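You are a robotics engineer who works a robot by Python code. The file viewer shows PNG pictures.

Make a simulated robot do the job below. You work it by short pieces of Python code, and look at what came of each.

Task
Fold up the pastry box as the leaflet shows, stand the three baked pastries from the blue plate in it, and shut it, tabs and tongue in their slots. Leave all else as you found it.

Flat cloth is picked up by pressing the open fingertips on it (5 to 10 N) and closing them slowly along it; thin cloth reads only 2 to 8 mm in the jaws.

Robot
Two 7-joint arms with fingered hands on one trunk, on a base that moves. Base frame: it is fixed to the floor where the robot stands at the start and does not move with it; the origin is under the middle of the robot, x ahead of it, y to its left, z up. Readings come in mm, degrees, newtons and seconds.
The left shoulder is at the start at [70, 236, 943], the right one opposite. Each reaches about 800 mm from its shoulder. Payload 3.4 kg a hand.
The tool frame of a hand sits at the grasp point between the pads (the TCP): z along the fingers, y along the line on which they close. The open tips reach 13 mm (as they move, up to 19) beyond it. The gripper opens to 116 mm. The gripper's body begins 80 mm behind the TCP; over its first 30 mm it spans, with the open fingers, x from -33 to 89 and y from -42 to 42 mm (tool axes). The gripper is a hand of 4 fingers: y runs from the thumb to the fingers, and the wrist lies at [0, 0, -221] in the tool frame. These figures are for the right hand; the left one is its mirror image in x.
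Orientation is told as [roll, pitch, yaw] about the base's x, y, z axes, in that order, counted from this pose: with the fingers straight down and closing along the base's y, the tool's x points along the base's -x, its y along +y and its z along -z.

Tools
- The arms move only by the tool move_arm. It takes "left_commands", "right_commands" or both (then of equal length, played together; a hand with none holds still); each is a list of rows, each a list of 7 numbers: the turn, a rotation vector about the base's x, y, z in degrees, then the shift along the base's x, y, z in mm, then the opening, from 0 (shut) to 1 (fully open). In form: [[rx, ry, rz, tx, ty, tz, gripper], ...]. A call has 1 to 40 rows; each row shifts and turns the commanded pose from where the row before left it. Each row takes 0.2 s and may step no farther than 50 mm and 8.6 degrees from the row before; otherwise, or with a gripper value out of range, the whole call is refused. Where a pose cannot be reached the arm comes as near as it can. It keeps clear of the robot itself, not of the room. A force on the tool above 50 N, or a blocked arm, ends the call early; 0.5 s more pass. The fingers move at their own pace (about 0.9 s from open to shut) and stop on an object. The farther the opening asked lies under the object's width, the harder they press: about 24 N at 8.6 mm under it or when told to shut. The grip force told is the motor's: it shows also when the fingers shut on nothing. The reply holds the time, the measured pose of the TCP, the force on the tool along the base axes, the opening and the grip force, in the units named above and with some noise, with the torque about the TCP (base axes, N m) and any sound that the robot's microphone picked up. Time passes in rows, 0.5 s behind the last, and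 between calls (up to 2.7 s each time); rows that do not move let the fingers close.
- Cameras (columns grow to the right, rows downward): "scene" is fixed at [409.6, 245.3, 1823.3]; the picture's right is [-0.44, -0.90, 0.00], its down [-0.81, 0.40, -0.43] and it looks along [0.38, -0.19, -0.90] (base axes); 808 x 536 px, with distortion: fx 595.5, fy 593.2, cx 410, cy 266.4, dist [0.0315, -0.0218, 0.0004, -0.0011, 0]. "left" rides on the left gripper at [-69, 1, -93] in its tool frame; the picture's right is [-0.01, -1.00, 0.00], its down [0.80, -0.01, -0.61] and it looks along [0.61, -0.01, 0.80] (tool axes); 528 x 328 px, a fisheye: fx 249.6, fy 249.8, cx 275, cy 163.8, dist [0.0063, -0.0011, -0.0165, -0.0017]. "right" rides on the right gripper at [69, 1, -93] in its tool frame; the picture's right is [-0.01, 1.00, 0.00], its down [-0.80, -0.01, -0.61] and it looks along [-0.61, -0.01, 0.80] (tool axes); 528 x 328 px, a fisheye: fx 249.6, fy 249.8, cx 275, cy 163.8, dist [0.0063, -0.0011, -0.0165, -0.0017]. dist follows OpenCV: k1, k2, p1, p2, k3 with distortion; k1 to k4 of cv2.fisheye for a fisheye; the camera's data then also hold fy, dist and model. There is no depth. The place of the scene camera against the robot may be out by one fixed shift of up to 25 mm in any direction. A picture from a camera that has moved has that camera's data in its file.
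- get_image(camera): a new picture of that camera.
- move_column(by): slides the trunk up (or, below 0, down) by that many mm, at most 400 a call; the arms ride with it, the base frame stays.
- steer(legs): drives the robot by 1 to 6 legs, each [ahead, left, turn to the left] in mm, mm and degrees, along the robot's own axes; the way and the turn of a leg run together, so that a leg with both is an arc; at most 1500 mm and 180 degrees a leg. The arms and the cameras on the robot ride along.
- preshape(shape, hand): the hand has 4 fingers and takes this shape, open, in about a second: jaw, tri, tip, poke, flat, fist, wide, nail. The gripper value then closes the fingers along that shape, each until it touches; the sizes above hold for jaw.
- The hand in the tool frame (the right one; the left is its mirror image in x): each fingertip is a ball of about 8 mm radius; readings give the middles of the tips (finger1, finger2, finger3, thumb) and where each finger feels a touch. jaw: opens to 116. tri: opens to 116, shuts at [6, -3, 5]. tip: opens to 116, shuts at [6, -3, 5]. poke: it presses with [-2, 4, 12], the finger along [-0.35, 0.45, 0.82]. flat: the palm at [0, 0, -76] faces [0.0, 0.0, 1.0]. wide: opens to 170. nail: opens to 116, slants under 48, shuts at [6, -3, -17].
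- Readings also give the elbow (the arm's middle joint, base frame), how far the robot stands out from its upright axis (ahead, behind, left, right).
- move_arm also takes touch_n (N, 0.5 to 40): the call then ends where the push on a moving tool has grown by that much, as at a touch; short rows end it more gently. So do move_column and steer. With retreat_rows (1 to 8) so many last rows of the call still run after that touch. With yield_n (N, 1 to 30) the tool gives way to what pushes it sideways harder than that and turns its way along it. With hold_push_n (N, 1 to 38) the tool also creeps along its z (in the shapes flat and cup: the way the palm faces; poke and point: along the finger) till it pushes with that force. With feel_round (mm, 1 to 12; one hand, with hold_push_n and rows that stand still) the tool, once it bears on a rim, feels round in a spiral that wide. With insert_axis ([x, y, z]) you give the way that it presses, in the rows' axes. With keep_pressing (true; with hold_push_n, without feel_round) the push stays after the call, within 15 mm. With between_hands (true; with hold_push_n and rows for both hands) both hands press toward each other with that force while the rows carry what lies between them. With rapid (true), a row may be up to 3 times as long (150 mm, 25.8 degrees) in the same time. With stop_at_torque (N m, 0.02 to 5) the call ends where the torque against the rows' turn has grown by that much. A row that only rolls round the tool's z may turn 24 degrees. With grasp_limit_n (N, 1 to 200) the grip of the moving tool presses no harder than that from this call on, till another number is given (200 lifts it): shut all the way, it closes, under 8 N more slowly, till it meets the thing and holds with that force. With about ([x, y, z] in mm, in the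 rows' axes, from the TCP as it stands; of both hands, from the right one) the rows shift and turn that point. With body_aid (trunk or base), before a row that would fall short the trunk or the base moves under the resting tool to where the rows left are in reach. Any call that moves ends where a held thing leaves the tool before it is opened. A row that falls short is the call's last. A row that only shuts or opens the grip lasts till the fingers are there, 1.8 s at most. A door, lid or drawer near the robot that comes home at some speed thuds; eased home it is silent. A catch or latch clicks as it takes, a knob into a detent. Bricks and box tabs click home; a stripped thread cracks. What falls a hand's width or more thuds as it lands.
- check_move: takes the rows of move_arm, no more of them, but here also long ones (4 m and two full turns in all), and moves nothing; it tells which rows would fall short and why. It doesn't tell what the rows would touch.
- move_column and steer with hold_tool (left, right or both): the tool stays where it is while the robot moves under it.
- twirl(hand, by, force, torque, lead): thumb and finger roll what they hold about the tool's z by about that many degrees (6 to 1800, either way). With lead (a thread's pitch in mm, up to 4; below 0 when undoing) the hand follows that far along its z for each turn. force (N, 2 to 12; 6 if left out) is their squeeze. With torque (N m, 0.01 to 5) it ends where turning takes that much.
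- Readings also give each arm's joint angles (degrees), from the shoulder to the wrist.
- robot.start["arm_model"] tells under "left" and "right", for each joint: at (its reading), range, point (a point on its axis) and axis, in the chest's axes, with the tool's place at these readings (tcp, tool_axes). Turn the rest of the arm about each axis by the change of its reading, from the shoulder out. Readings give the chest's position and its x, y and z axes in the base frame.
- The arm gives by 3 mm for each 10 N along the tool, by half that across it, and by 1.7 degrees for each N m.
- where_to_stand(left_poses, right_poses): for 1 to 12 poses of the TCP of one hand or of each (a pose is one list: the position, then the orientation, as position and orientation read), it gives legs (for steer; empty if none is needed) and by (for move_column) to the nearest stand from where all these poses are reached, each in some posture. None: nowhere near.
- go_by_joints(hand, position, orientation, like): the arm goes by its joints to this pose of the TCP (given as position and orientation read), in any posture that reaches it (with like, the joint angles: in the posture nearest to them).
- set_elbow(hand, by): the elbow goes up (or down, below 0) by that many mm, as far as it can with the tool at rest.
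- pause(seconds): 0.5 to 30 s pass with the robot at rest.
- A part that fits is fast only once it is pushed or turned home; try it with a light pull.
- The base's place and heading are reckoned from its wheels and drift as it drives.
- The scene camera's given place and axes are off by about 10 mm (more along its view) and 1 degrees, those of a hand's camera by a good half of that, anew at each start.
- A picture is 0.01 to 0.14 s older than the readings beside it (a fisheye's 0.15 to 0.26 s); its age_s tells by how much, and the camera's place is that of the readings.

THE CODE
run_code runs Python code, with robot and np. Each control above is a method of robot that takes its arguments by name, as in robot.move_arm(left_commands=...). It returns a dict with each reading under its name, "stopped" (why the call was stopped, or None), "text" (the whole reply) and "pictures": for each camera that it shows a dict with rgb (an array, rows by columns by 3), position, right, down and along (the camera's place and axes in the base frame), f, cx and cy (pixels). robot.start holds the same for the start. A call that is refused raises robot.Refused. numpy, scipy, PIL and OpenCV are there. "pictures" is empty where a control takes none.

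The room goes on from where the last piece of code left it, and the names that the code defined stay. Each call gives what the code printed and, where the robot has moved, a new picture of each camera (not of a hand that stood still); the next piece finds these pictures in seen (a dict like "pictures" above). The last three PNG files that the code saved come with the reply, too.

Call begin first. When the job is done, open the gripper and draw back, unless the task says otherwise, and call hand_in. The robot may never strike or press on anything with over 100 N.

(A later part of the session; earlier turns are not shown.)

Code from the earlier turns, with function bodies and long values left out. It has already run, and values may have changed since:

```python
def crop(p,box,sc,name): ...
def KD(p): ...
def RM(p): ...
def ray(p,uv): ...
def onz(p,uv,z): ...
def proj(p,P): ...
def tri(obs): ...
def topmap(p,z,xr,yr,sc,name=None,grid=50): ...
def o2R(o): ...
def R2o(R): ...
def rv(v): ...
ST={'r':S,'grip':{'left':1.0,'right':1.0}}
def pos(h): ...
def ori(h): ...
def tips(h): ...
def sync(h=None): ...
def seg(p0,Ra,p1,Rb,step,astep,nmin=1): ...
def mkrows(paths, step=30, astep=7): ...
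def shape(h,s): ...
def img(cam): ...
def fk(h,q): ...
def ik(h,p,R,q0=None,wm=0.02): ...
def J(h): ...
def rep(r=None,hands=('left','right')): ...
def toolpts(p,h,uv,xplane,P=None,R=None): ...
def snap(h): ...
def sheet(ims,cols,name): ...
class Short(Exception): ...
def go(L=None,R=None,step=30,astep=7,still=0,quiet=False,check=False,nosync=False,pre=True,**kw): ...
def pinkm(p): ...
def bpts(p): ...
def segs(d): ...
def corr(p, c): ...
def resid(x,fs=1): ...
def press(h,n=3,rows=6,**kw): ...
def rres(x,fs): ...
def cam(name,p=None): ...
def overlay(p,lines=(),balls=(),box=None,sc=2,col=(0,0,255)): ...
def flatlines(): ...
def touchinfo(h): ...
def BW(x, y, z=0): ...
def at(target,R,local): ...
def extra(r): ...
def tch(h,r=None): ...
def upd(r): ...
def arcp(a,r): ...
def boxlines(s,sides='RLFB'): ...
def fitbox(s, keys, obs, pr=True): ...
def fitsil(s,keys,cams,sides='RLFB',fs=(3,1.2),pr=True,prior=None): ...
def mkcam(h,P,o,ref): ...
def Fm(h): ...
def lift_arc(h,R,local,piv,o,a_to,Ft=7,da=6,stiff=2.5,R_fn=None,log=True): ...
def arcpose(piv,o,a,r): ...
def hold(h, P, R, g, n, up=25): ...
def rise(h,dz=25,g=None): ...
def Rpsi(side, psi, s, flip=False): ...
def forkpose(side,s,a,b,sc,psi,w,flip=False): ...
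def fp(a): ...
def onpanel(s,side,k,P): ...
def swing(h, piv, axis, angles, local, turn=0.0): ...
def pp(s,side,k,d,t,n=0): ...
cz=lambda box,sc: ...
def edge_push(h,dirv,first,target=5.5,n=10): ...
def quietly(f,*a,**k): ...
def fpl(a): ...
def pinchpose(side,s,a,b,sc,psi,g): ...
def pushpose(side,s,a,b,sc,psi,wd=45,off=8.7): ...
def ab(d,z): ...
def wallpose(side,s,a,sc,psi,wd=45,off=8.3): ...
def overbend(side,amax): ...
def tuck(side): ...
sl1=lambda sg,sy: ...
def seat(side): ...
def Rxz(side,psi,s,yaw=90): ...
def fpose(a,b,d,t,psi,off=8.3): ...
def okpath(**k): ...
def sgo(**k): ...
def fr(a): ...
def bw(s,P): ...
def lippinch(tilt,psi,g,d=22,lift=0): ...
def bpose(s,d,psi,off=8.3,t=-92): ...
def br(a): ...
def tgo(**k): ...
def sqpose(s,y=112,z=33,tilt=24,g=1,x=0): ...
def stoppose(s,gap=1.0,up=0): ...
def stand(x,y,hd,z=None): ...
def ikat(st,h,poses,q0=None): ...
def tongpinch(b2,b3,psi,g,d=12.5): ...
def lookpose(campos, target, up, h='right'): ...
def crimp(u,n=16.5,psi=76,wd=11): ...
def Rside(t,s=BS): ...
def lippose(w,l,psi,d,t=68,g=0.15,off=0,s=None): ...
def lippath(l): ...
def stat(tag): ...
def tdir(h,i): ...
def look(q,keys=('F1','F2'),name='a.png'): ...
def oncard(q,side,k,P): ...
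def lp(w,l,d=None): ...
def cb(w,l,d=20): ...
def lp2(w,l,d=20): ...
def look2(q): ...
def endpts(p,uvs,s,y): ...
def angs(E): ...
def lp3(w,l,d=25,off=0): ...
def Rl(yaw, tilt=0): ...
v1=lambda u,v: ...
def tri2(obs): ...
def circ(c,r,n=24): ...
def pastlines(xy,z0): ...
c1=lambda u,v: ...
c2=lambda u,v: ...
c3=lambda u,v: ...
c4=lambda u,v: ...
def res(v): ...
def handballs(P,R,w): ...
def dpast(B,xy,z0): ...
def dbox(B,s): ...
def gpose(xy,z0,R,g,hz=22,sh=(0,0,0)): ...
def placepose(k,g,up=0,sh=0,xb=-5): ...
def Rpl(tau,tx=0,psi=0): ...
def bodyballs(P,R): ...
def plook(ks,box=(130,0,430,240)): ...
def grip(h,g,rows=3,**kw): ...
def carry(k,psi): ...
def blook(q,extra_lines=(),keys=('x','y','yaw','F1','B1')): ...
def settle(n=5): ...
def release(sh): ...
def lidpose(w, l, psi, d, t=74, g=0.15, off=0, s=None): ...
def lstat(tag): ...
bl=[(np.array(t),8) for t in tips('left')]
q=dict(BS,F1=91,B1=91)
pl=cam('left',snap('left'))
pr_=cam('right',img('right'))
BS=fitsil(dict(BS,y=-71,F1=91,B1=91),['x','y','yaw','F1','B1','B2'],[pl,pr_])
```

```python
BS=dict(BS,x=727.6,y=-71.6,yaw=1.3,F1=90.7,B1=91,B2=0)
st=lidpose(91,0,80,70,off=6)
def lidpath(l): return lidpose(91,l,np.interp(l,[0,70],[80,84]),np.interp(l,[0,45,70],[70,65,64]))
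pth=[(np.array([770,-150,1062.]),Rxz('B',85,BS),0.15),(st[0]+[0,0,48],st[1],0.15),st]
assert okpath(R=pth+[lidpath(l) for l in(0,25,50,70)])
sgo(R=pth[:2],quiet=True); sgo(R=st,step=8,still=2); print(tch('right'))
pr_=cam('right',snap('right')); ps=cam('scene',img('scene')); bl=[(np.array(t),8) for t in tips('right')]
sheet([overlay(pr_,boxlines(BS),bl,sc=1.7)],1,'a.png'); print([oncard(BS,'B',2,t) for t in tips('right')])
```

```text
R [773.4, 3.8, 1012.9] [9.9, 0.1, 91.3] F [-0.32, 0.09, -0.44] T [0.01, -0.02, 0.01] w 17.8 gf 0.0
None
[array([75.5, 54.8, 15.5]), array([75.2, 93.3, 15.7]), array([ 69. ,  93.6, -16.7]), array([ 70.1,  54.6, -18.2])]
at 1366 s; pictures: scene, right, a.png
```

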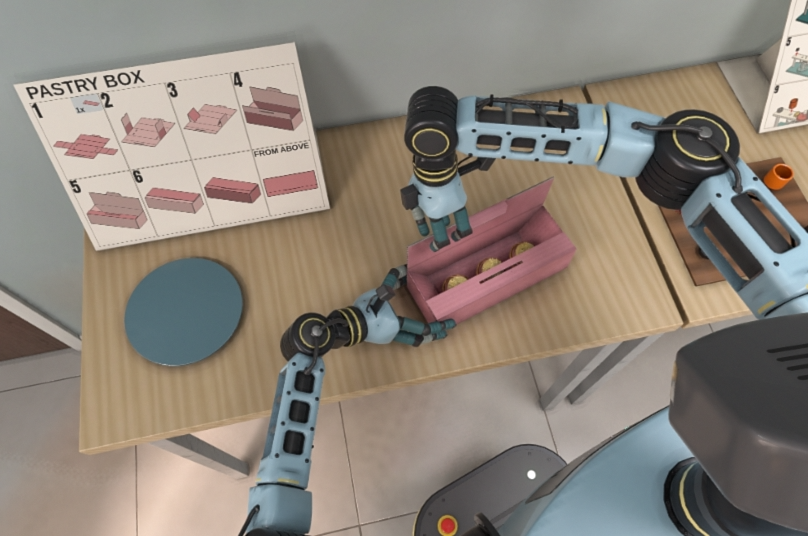

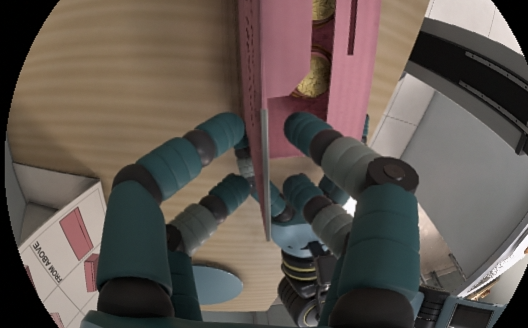

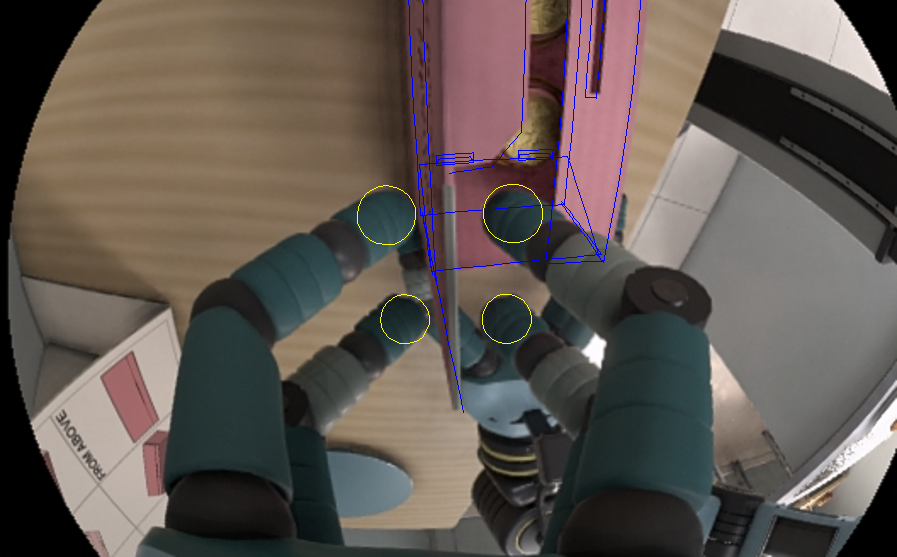

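```python
for l in (8,20,32,44,56,68):
    go(R=lidpath(l),step=6,still=2,quiet=True); stat(l)
    if np.linalg.norm(Fm('right'))>9: break
pr_=cam('right',snap('right')); pl=cam('left',img('left')); bl=[(np.array(t),8) for t in tips('right')]; q=dict(BS,B2=l-1.5)
sheet([overlay(pr_,boxlines(q),bl,sc=1.7),overlay(pl,boxlines(q),bl,sc=1.7)],2,'a.png')
```

```text
8 [ 758.7    2.9 1013.4] F [1.19 0.22 0.26] [None, None, [-0.99, 0.11, -0.12], [-0.95, -0.02, -0.3]] | L [-0.61 -1.13  3.38] [0.2, -0.07, -0.03] 108.3
20 [ 743.7    2.1 1010.2] F [3.02 0.2  0.81] [None, None, [-0.97, -0.02, -0.26], [-0.92, -0.02, -0.38]] | L [-0.99 -0.98  4.29] [0.13, -0.06, -0.09] 108.3
32 [ 729.8    1.8 1003.1] F [3.18 0.48 1.64] [None, None, [-0.9, -0.02, -0.43], [-0.93, 0.1, -0.36]] | L [-1.07 -1.48  4.03] [0.2, -0.06, -0.06] 108.3
44 [718.9   2.2 998.1] F [ 2.63 -0.11  2.  ] [None, None, [-0.84, -0.02, -0.54], [-0.66, -0.01, -0.75]] | L [-1.19 -0.77  3.49] [0.17, -0.1, -0.06] 108.3
56 [708.7   1.8 986.1] F [ 2.52 -0.47  2.47] [None, None, [0.13, 0.0, -0.99], [0.0, 0.24, -0.97]] | L [-0.82 -0.66  4.11] [0.18, -0.07, -0.04] 108.3
68 [702.4   1.4 975.6] F [1.54 1.02 3.24] [None, None, [0.09, 0.0, -1.0], [-0.01, -0.0, -1.0]] | L [-1.02 -0.7   3.47] [0.19, -0.03, 0.01] 108.3
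at 1374 s; pictures: scene, right, a.png
```

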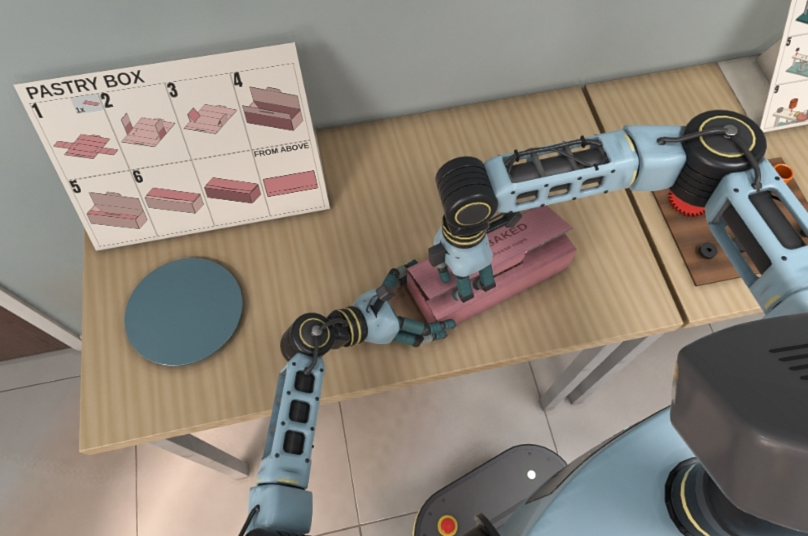

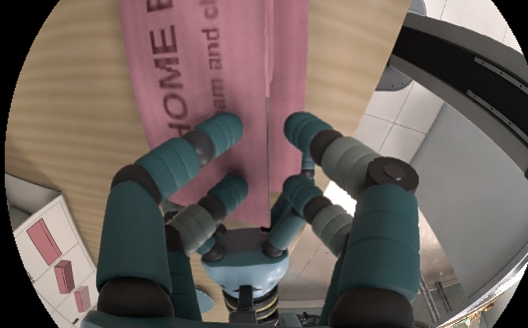

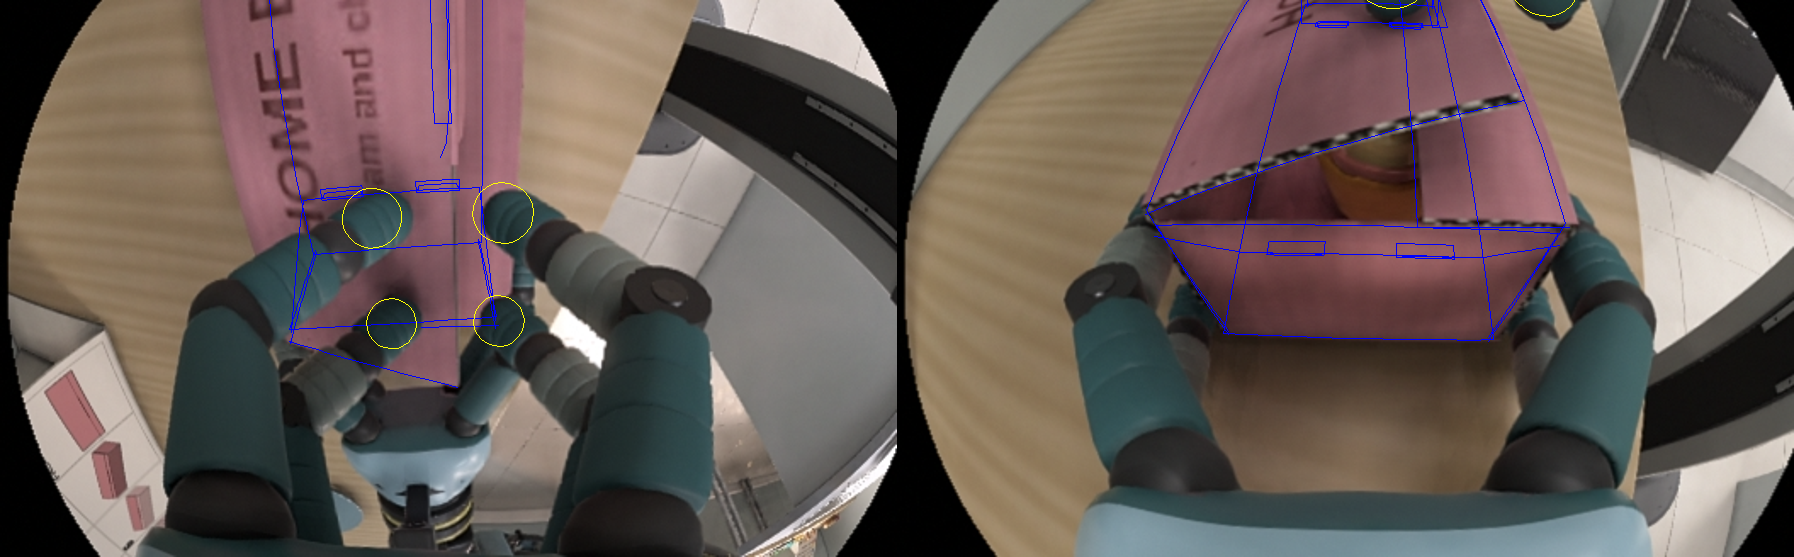

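```python
uv=(np.array([(1148,210),(1522,97),(1424,222),(1578,228),(1222,333),(1496,341)])-[897,0])/1.7-.5
E=endpts(pl,uv,BS,132.7); print(np.round(E[:,[0,2]],1).tolist(),angs(E[:2]),angs(E[2:4]))
for l in (72,75,77.5,80):
    go(R=lidpose(91,l,84,64),step=2,still=3,quiet=True); stat(l)
    if np.linalg.norm(Fm('right'))>5.2: break
def look3(q,box=(120,30,440,220)):
    pl=cam('left',snap('left')); ps=cam('scene',img('scene'))
    sheet([overlay(pl,boxlines(q),box=box,sc=3),overlay(pl,[],box=box,sc=3),overlay(ps,[],box=(440,215,600,310),sc=6)],2,'a.png'); return pl
pl=look3(dict(BS,B2=l-2))
```

```text
[[46.3, 73.2], [-26.8, 103.3], [-15.0, 69.2], [-50.9, 69.9], [50.2, 0.1], [-50.9, -1.0]] (array([157.6]), array([79.])) (array([178.8]), array([36.]))
72 [698.5   0.9 969.6] F [ 1.89 -0.43  2.39] [None, None, None, [0.11, 0.21, -0.97]] | L [-1.26 -0.51  3.35] [0.14, -0.06, 0.02] 108.5
75 [699.7   3.  968. ] F [ 0.62 -0.5   3.13] [None, None, [0.09, 0.0, -1.0], [0.0, 0.0, -1.0]] | L [-0.74 -0.57  3.56] [0.11, -0.02, 0.01] 108.7
77.5 [696.2   1.8 965.1] F [1.53 1.36 4.13] [None, None, [0.22, 0.0, -0.98], [0.14, -0.12, -0.98]] | L [-0.88 -0.7   4.22] [0.14, 0.01, 0.01] 108.7
80 [696.4   1.5 964.8] F [ 4.79  1.08 11.12] [None, None, [0.12, 0.0, -0.99], [0.02, -0.11, -0.99]] | L [-1.19 -0.98  4.14] [0.15, -0.04, 0.03] 108.7
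at 1380 s; pictures: scene, right, a.png
```

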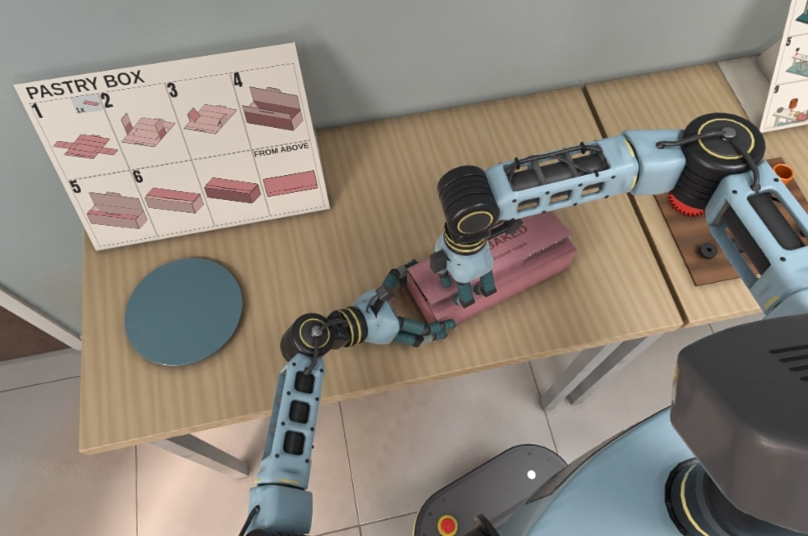

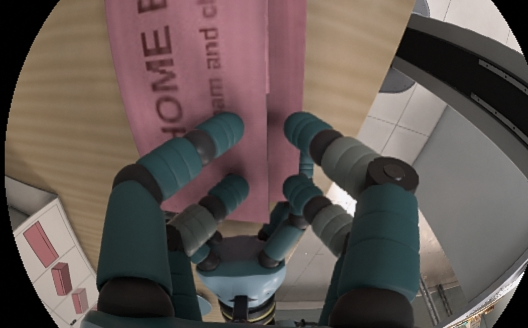

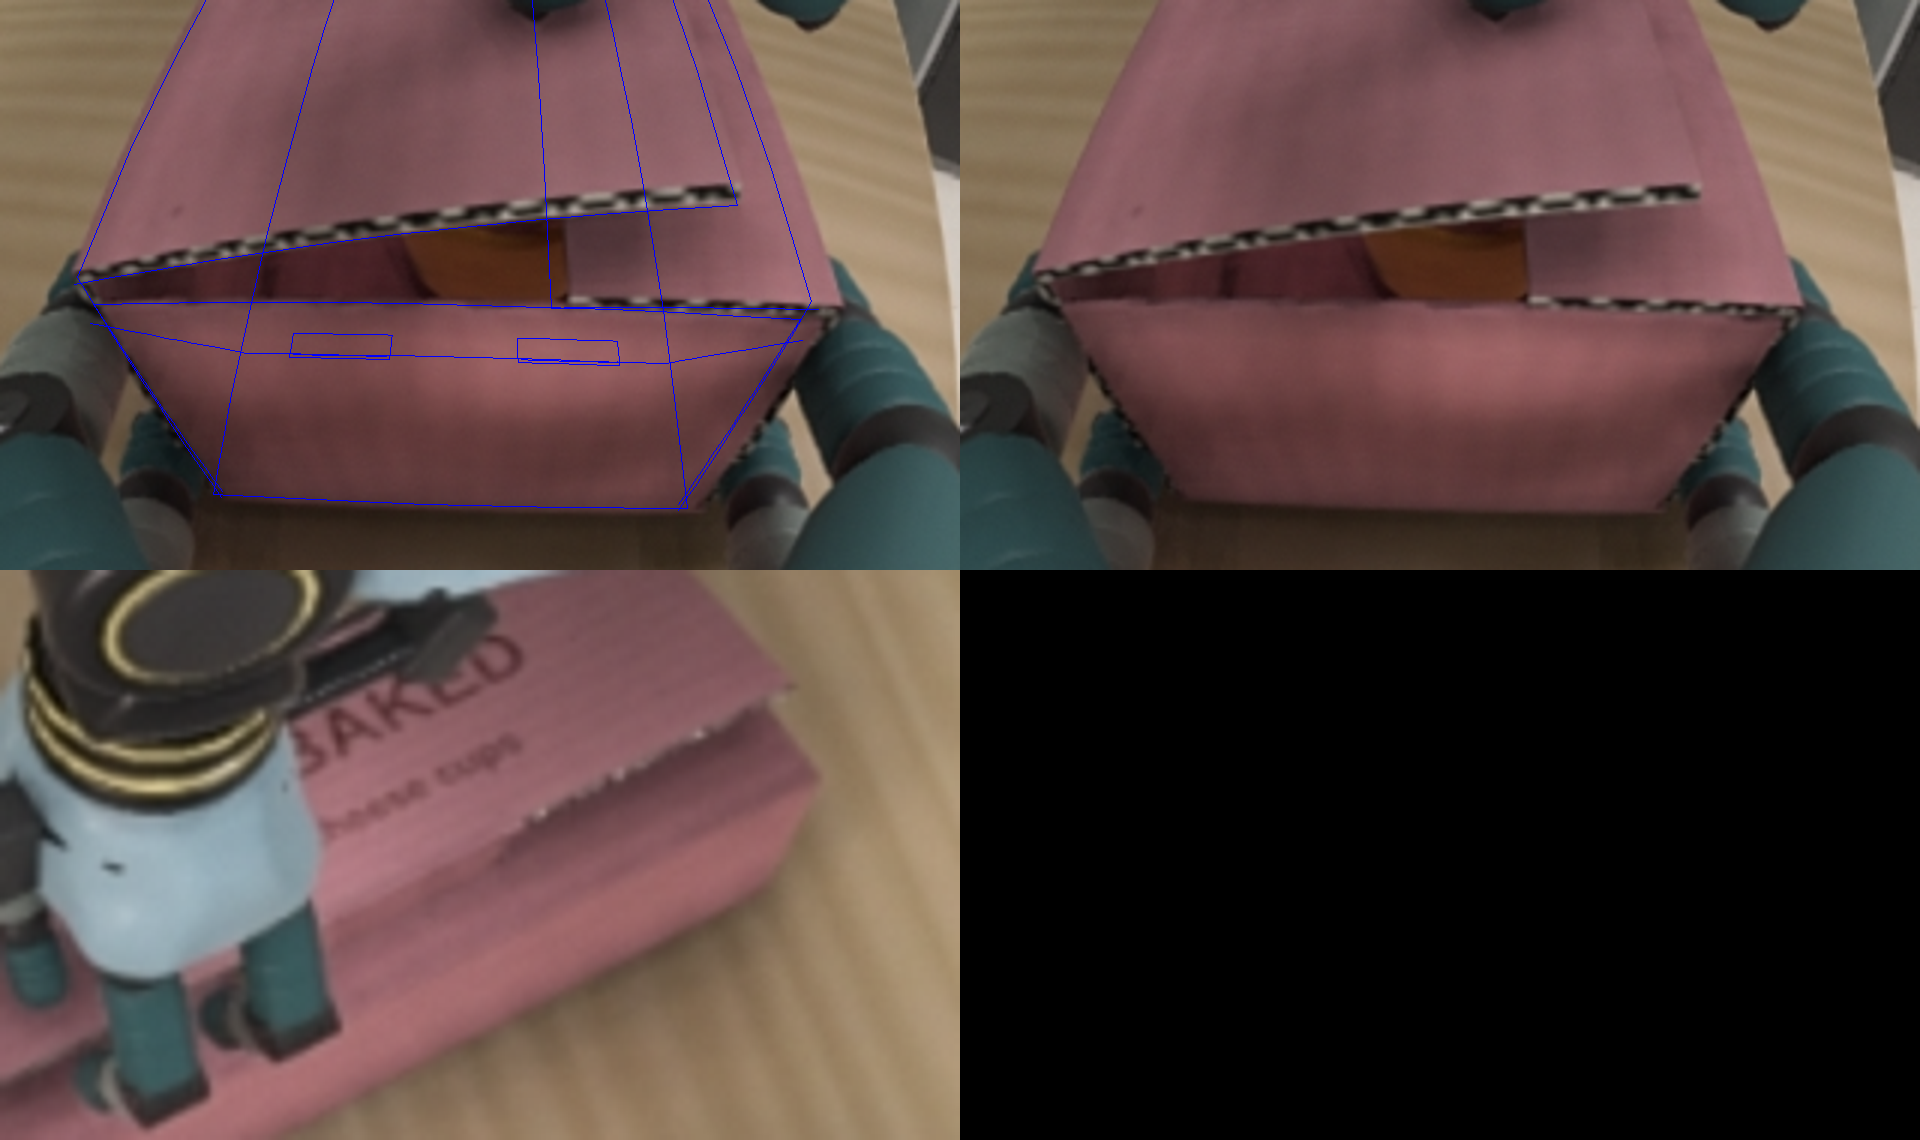

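```python
c3=lambda L,box=(120,30):np.array(L,float)/3+np.array(box)-.5
E=endpts(pl,c3([(80,277),(740,192),(567,302),(832,313)]),BS,132.7); print(np.round(E[:,[0,2]],1).tolist(),angs(E[:2]),angs(E[2:4]))
def tongue(E,b3=102):
    u=(E[1]-E[0])[[0,2]]; u/=np.linalg.norm(u); a=np.arctan2(u[1],u[0])+np.radians(b3); tip=E[1][[0,2]]+18.8*np.array([np.cos(a),np.sin(a)])
    sl=E[2][0]-(34.9-21.3); print('tongue tip',tip.round(1),'slot middle',round(sl,1),'off',round(tip[0]-sl,1))
tongue(E)
r=upd(robot.move_arm(right_commands=[[0,0,0,0.5,0,2.2,0.15]]+[[0]*6+[0.15]]*3)); sync('right'); stat('ease')
print(ST['r']['left_fingertips'])
```

```text
[[46.2, 73.2], [-31.6, 89.0], [-15.6, 68.5], [-51.0, 69.2]] (array([168.5]), array([79.4])) (array([178.9]), array([35.4]))
tongue tip [-31.4  70.2] slot middle -29.2 off -2.2
ease [697.6   1.8 964.2] F [2.68 1.65 5.38] [None, None, None, [0.11, 0.21, -0.97]] | L [-1.2  -0.82  3.66] [0.15, 0.0, 0.03] 108.7
[[-18.8, 61.8, 5.6], [18.7, 58.4, 6.2], [19.3, -56.8, 6.9], [-17.7, -59.5, 5.4]]
at 1381 s; pictures: scene
```

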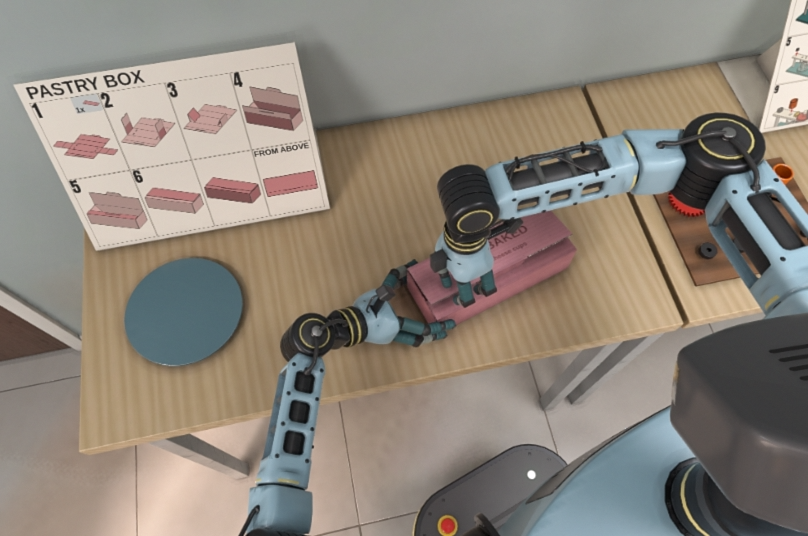

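```python
def lgrip(g,rows=4,**kw):
    r=upd(robot.move_arm(left_commands=[[0]*6+[g]]*rows,**kw)); ST['grip']['left']=g; t=np.array(r['left_fingertips'])
    print('g',g,'w',r['left_grip_width'],'gf',r['left_gripper_force'],'upper',round(t[0,1]-t[3,1],1),'lower',round(t[1,1]-t[2,1],1),'L',Fm('left'),'R',Fm('right'),pos('right'),r['stopped'],extra(r)); return r
lgrip(0.655)
pl=look3(dict(BS,B2=77.5))
```

```text
g 0.655 w 111.7 gf 0.0 upper 125.8 lower 119.9 L [-1.11 -0.67  2.08] R [2.03 0.82 4.56] [697.3   1.7 964.3] None []
at 1383 s; pictures: scene, a.png
```

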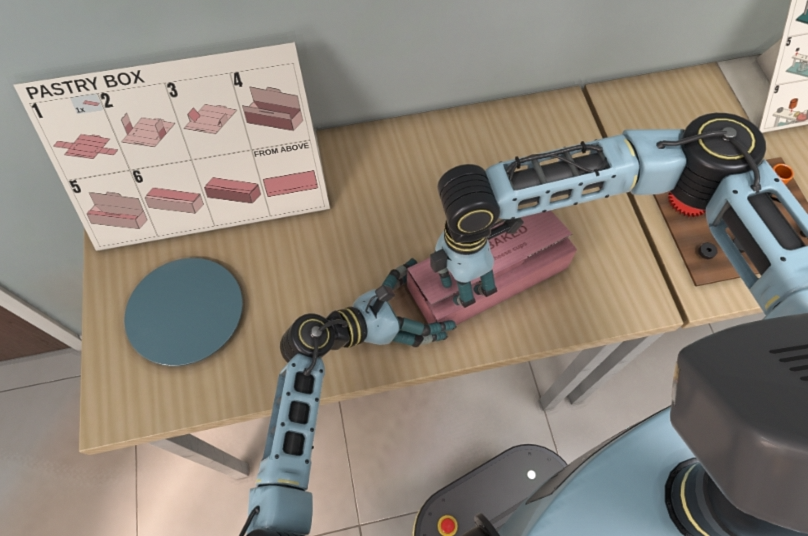

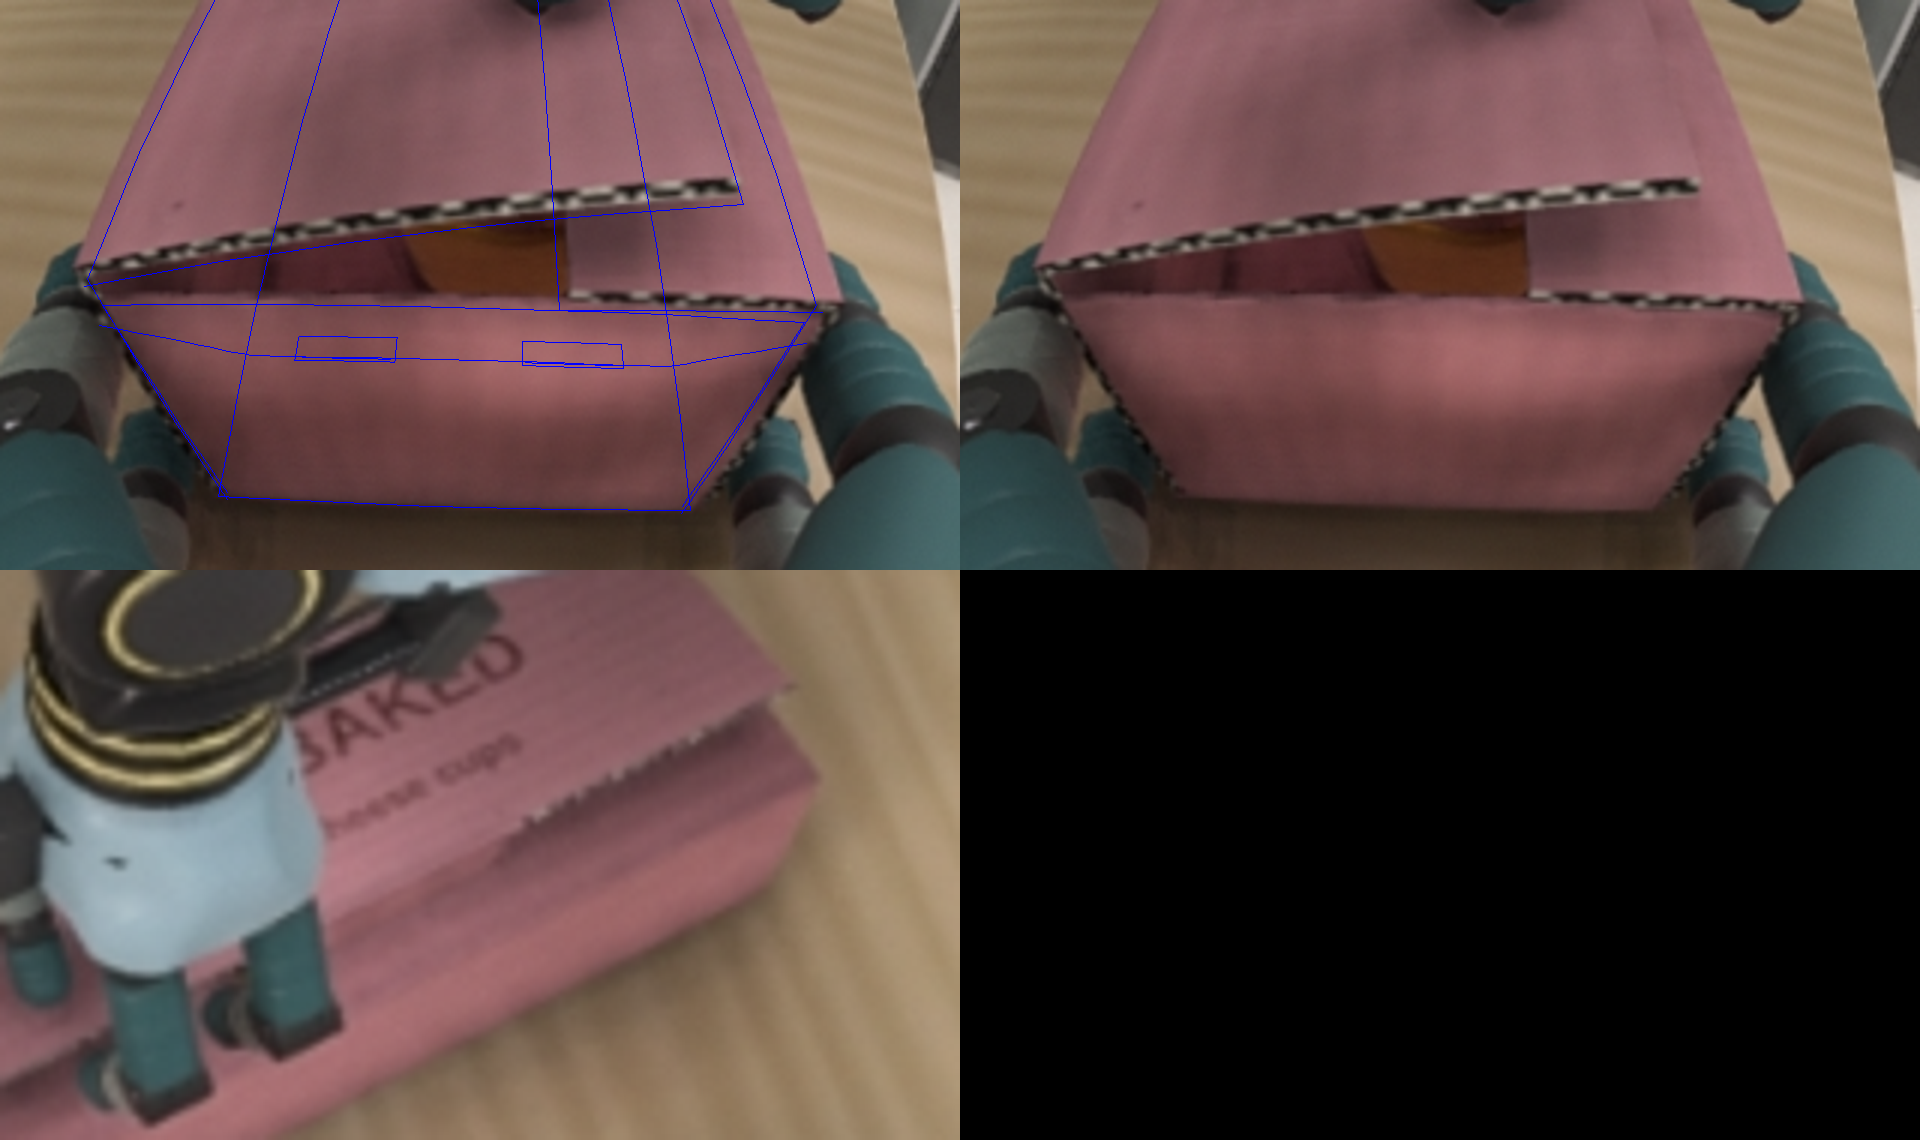

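```python
lgrip(0.68)
pl=look3(dict(BS,B2=77.5))
```

```text
g 0.68 w 114.9 gf 0.0 upper 129.3 lower 123.3 L [-1.84  1.13  2.21] R [ 1.74 -0.47  4.98] [697.6   1.8 964.2] None []
at 1385 s; pictures: scene, a.png
```

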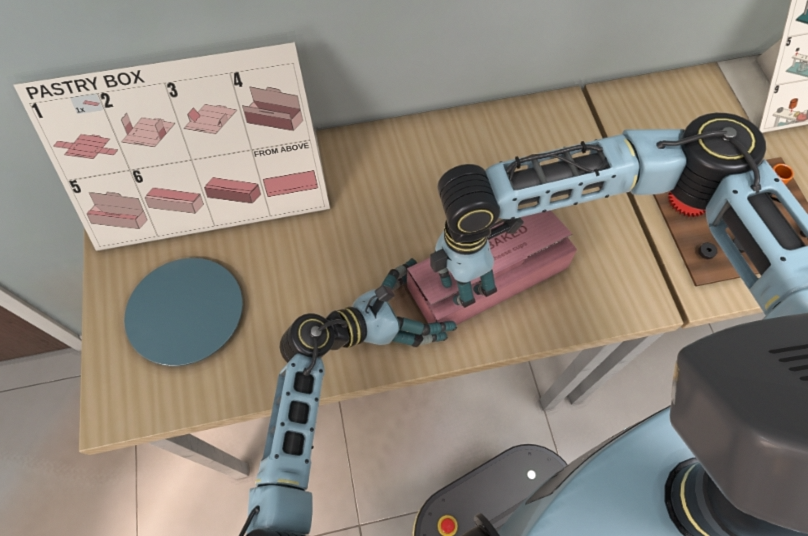

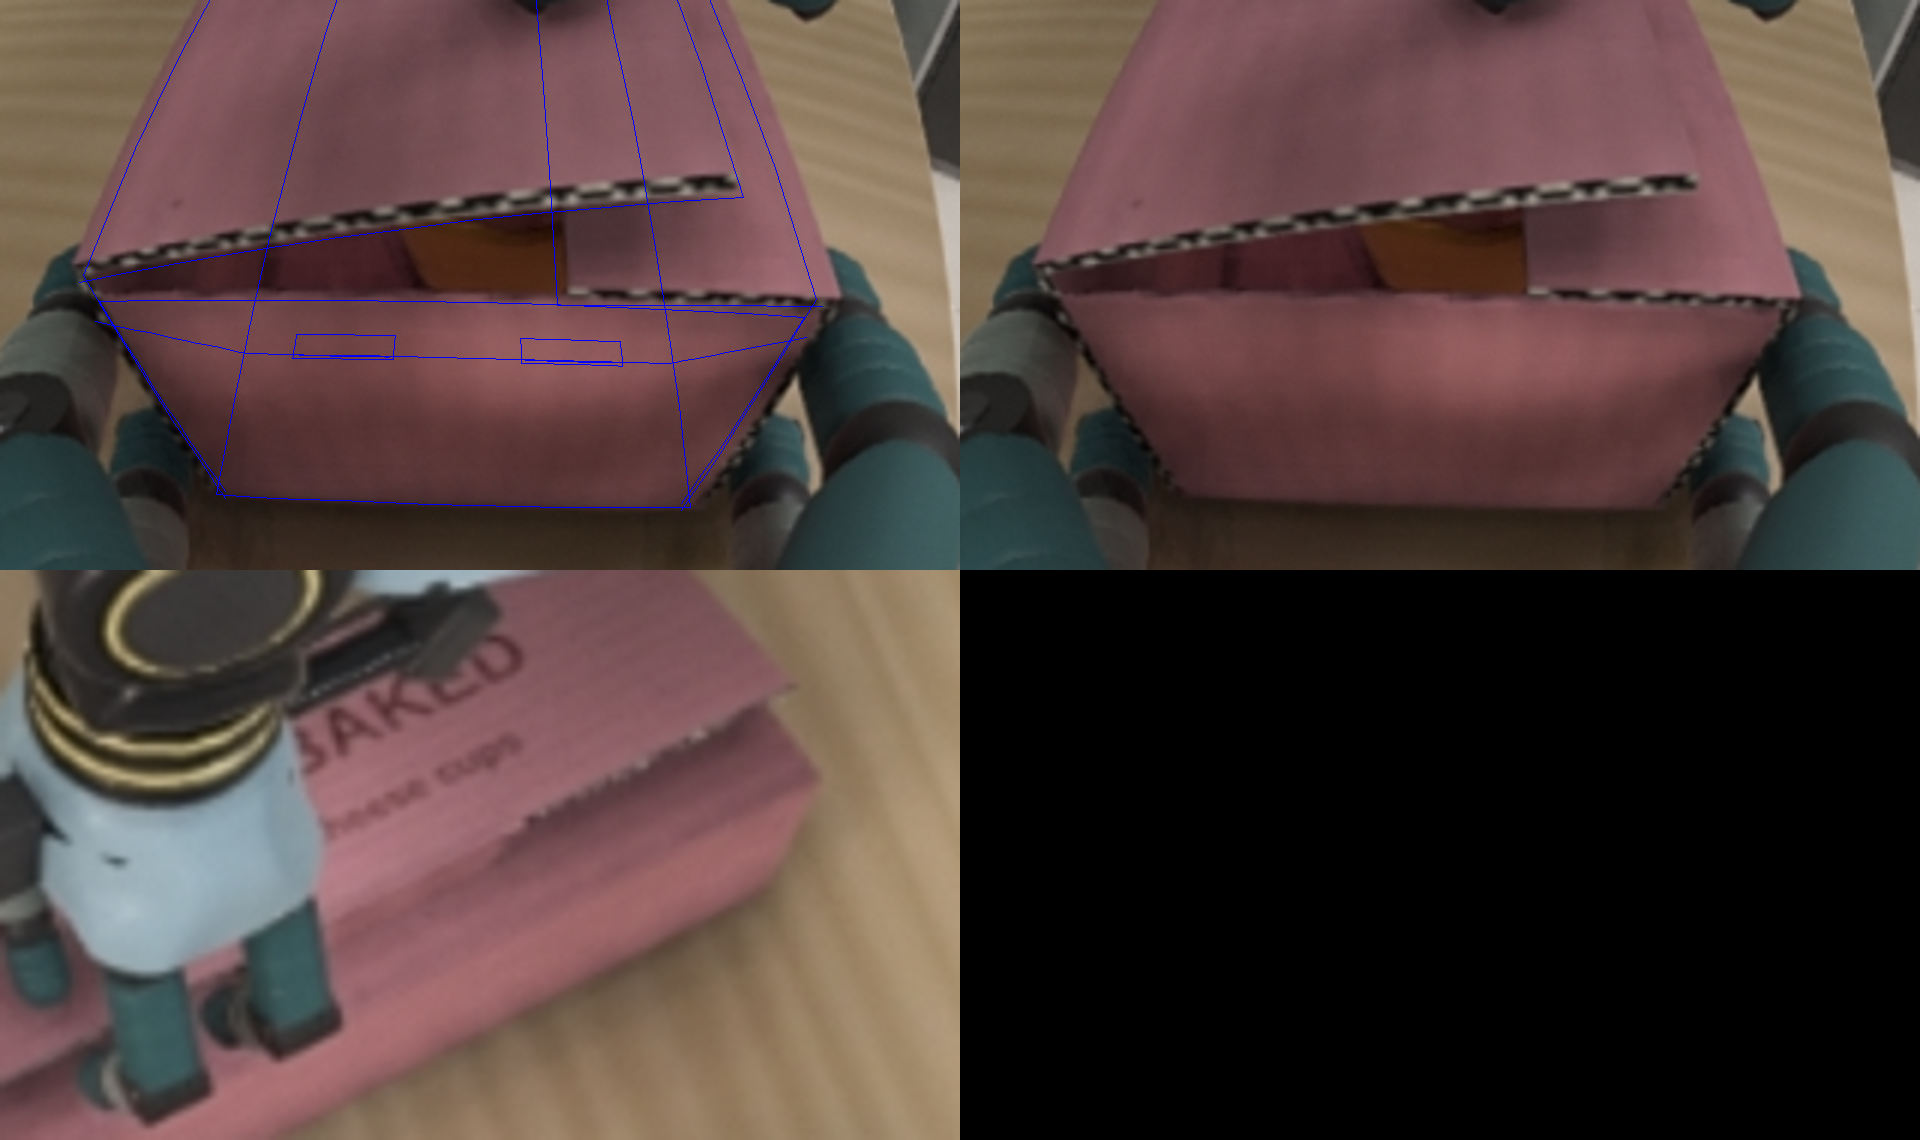

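```python
lgrip(0.70); print(tch('left'))
pl=look3(dict(BS,B2=77.5))
```

```text
g 0.7 w 115.4 gf 0.1 upper 130.7 lower 124.7 L [-1.34  0.68  0.81] R [ 1.52 -0.17  4.93] [697.4   2.  964.4] None []
[[-0.0, -15.0, -20.0], None, None, [-1.0, 12.0, -22.0]]
at 1387 s; pictures: scene, a.png
```

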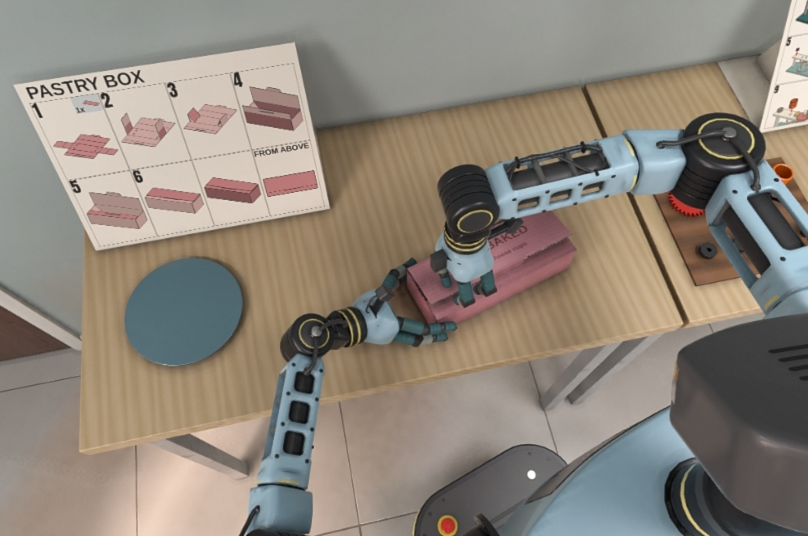

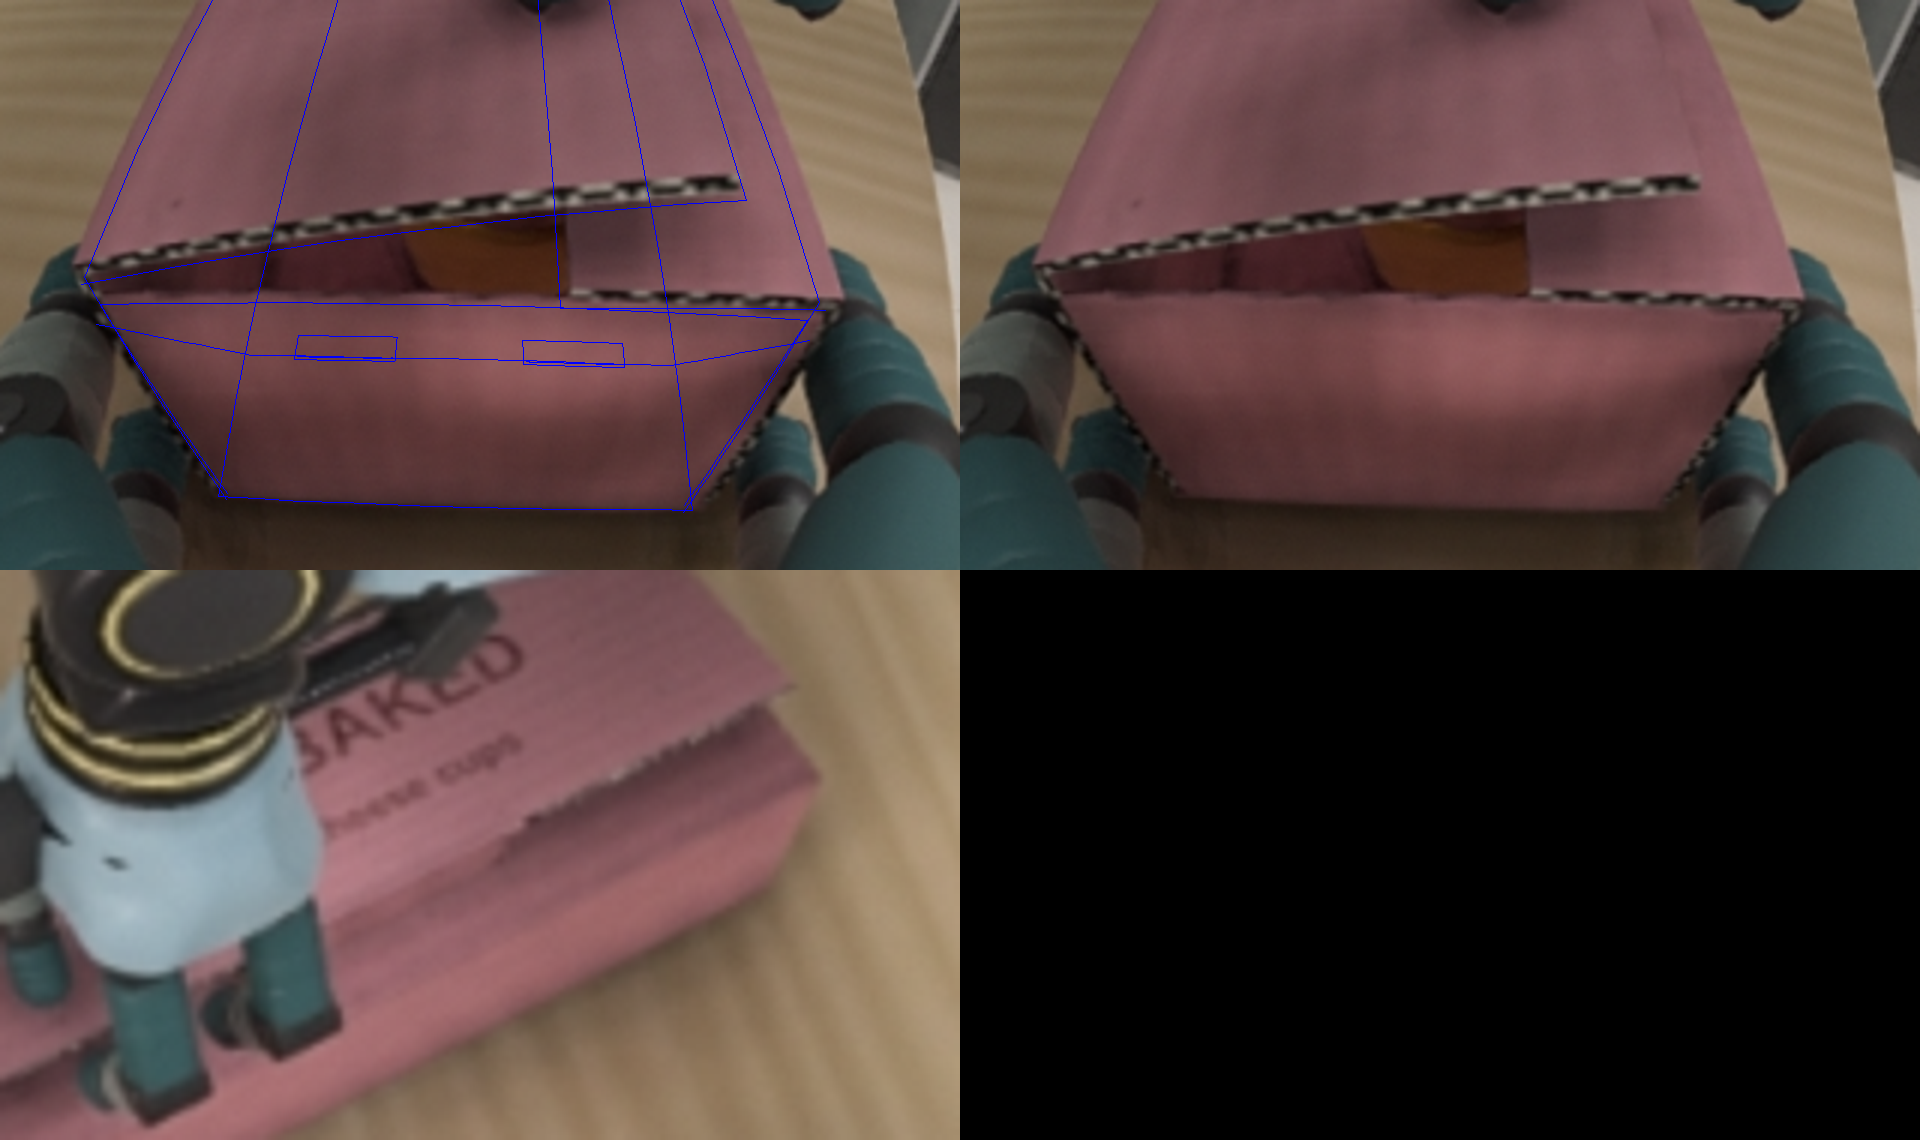

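```python
lgrip(0.725); print(tch('left'))
pl=look3(dict(BS,B2=77.5))
```

```text
g 0.725 w 121.5 gf 0.0 upper 138.6 lower 140.2 L [-0.69  0.45 -0.05] R [0.82 0.29 3.31] [695.2   2.3 963.6] None []
[None, None, None, [-1.0, 14.0, -22.0]]
at 1389 s; pictures: scene, left, a.png
```

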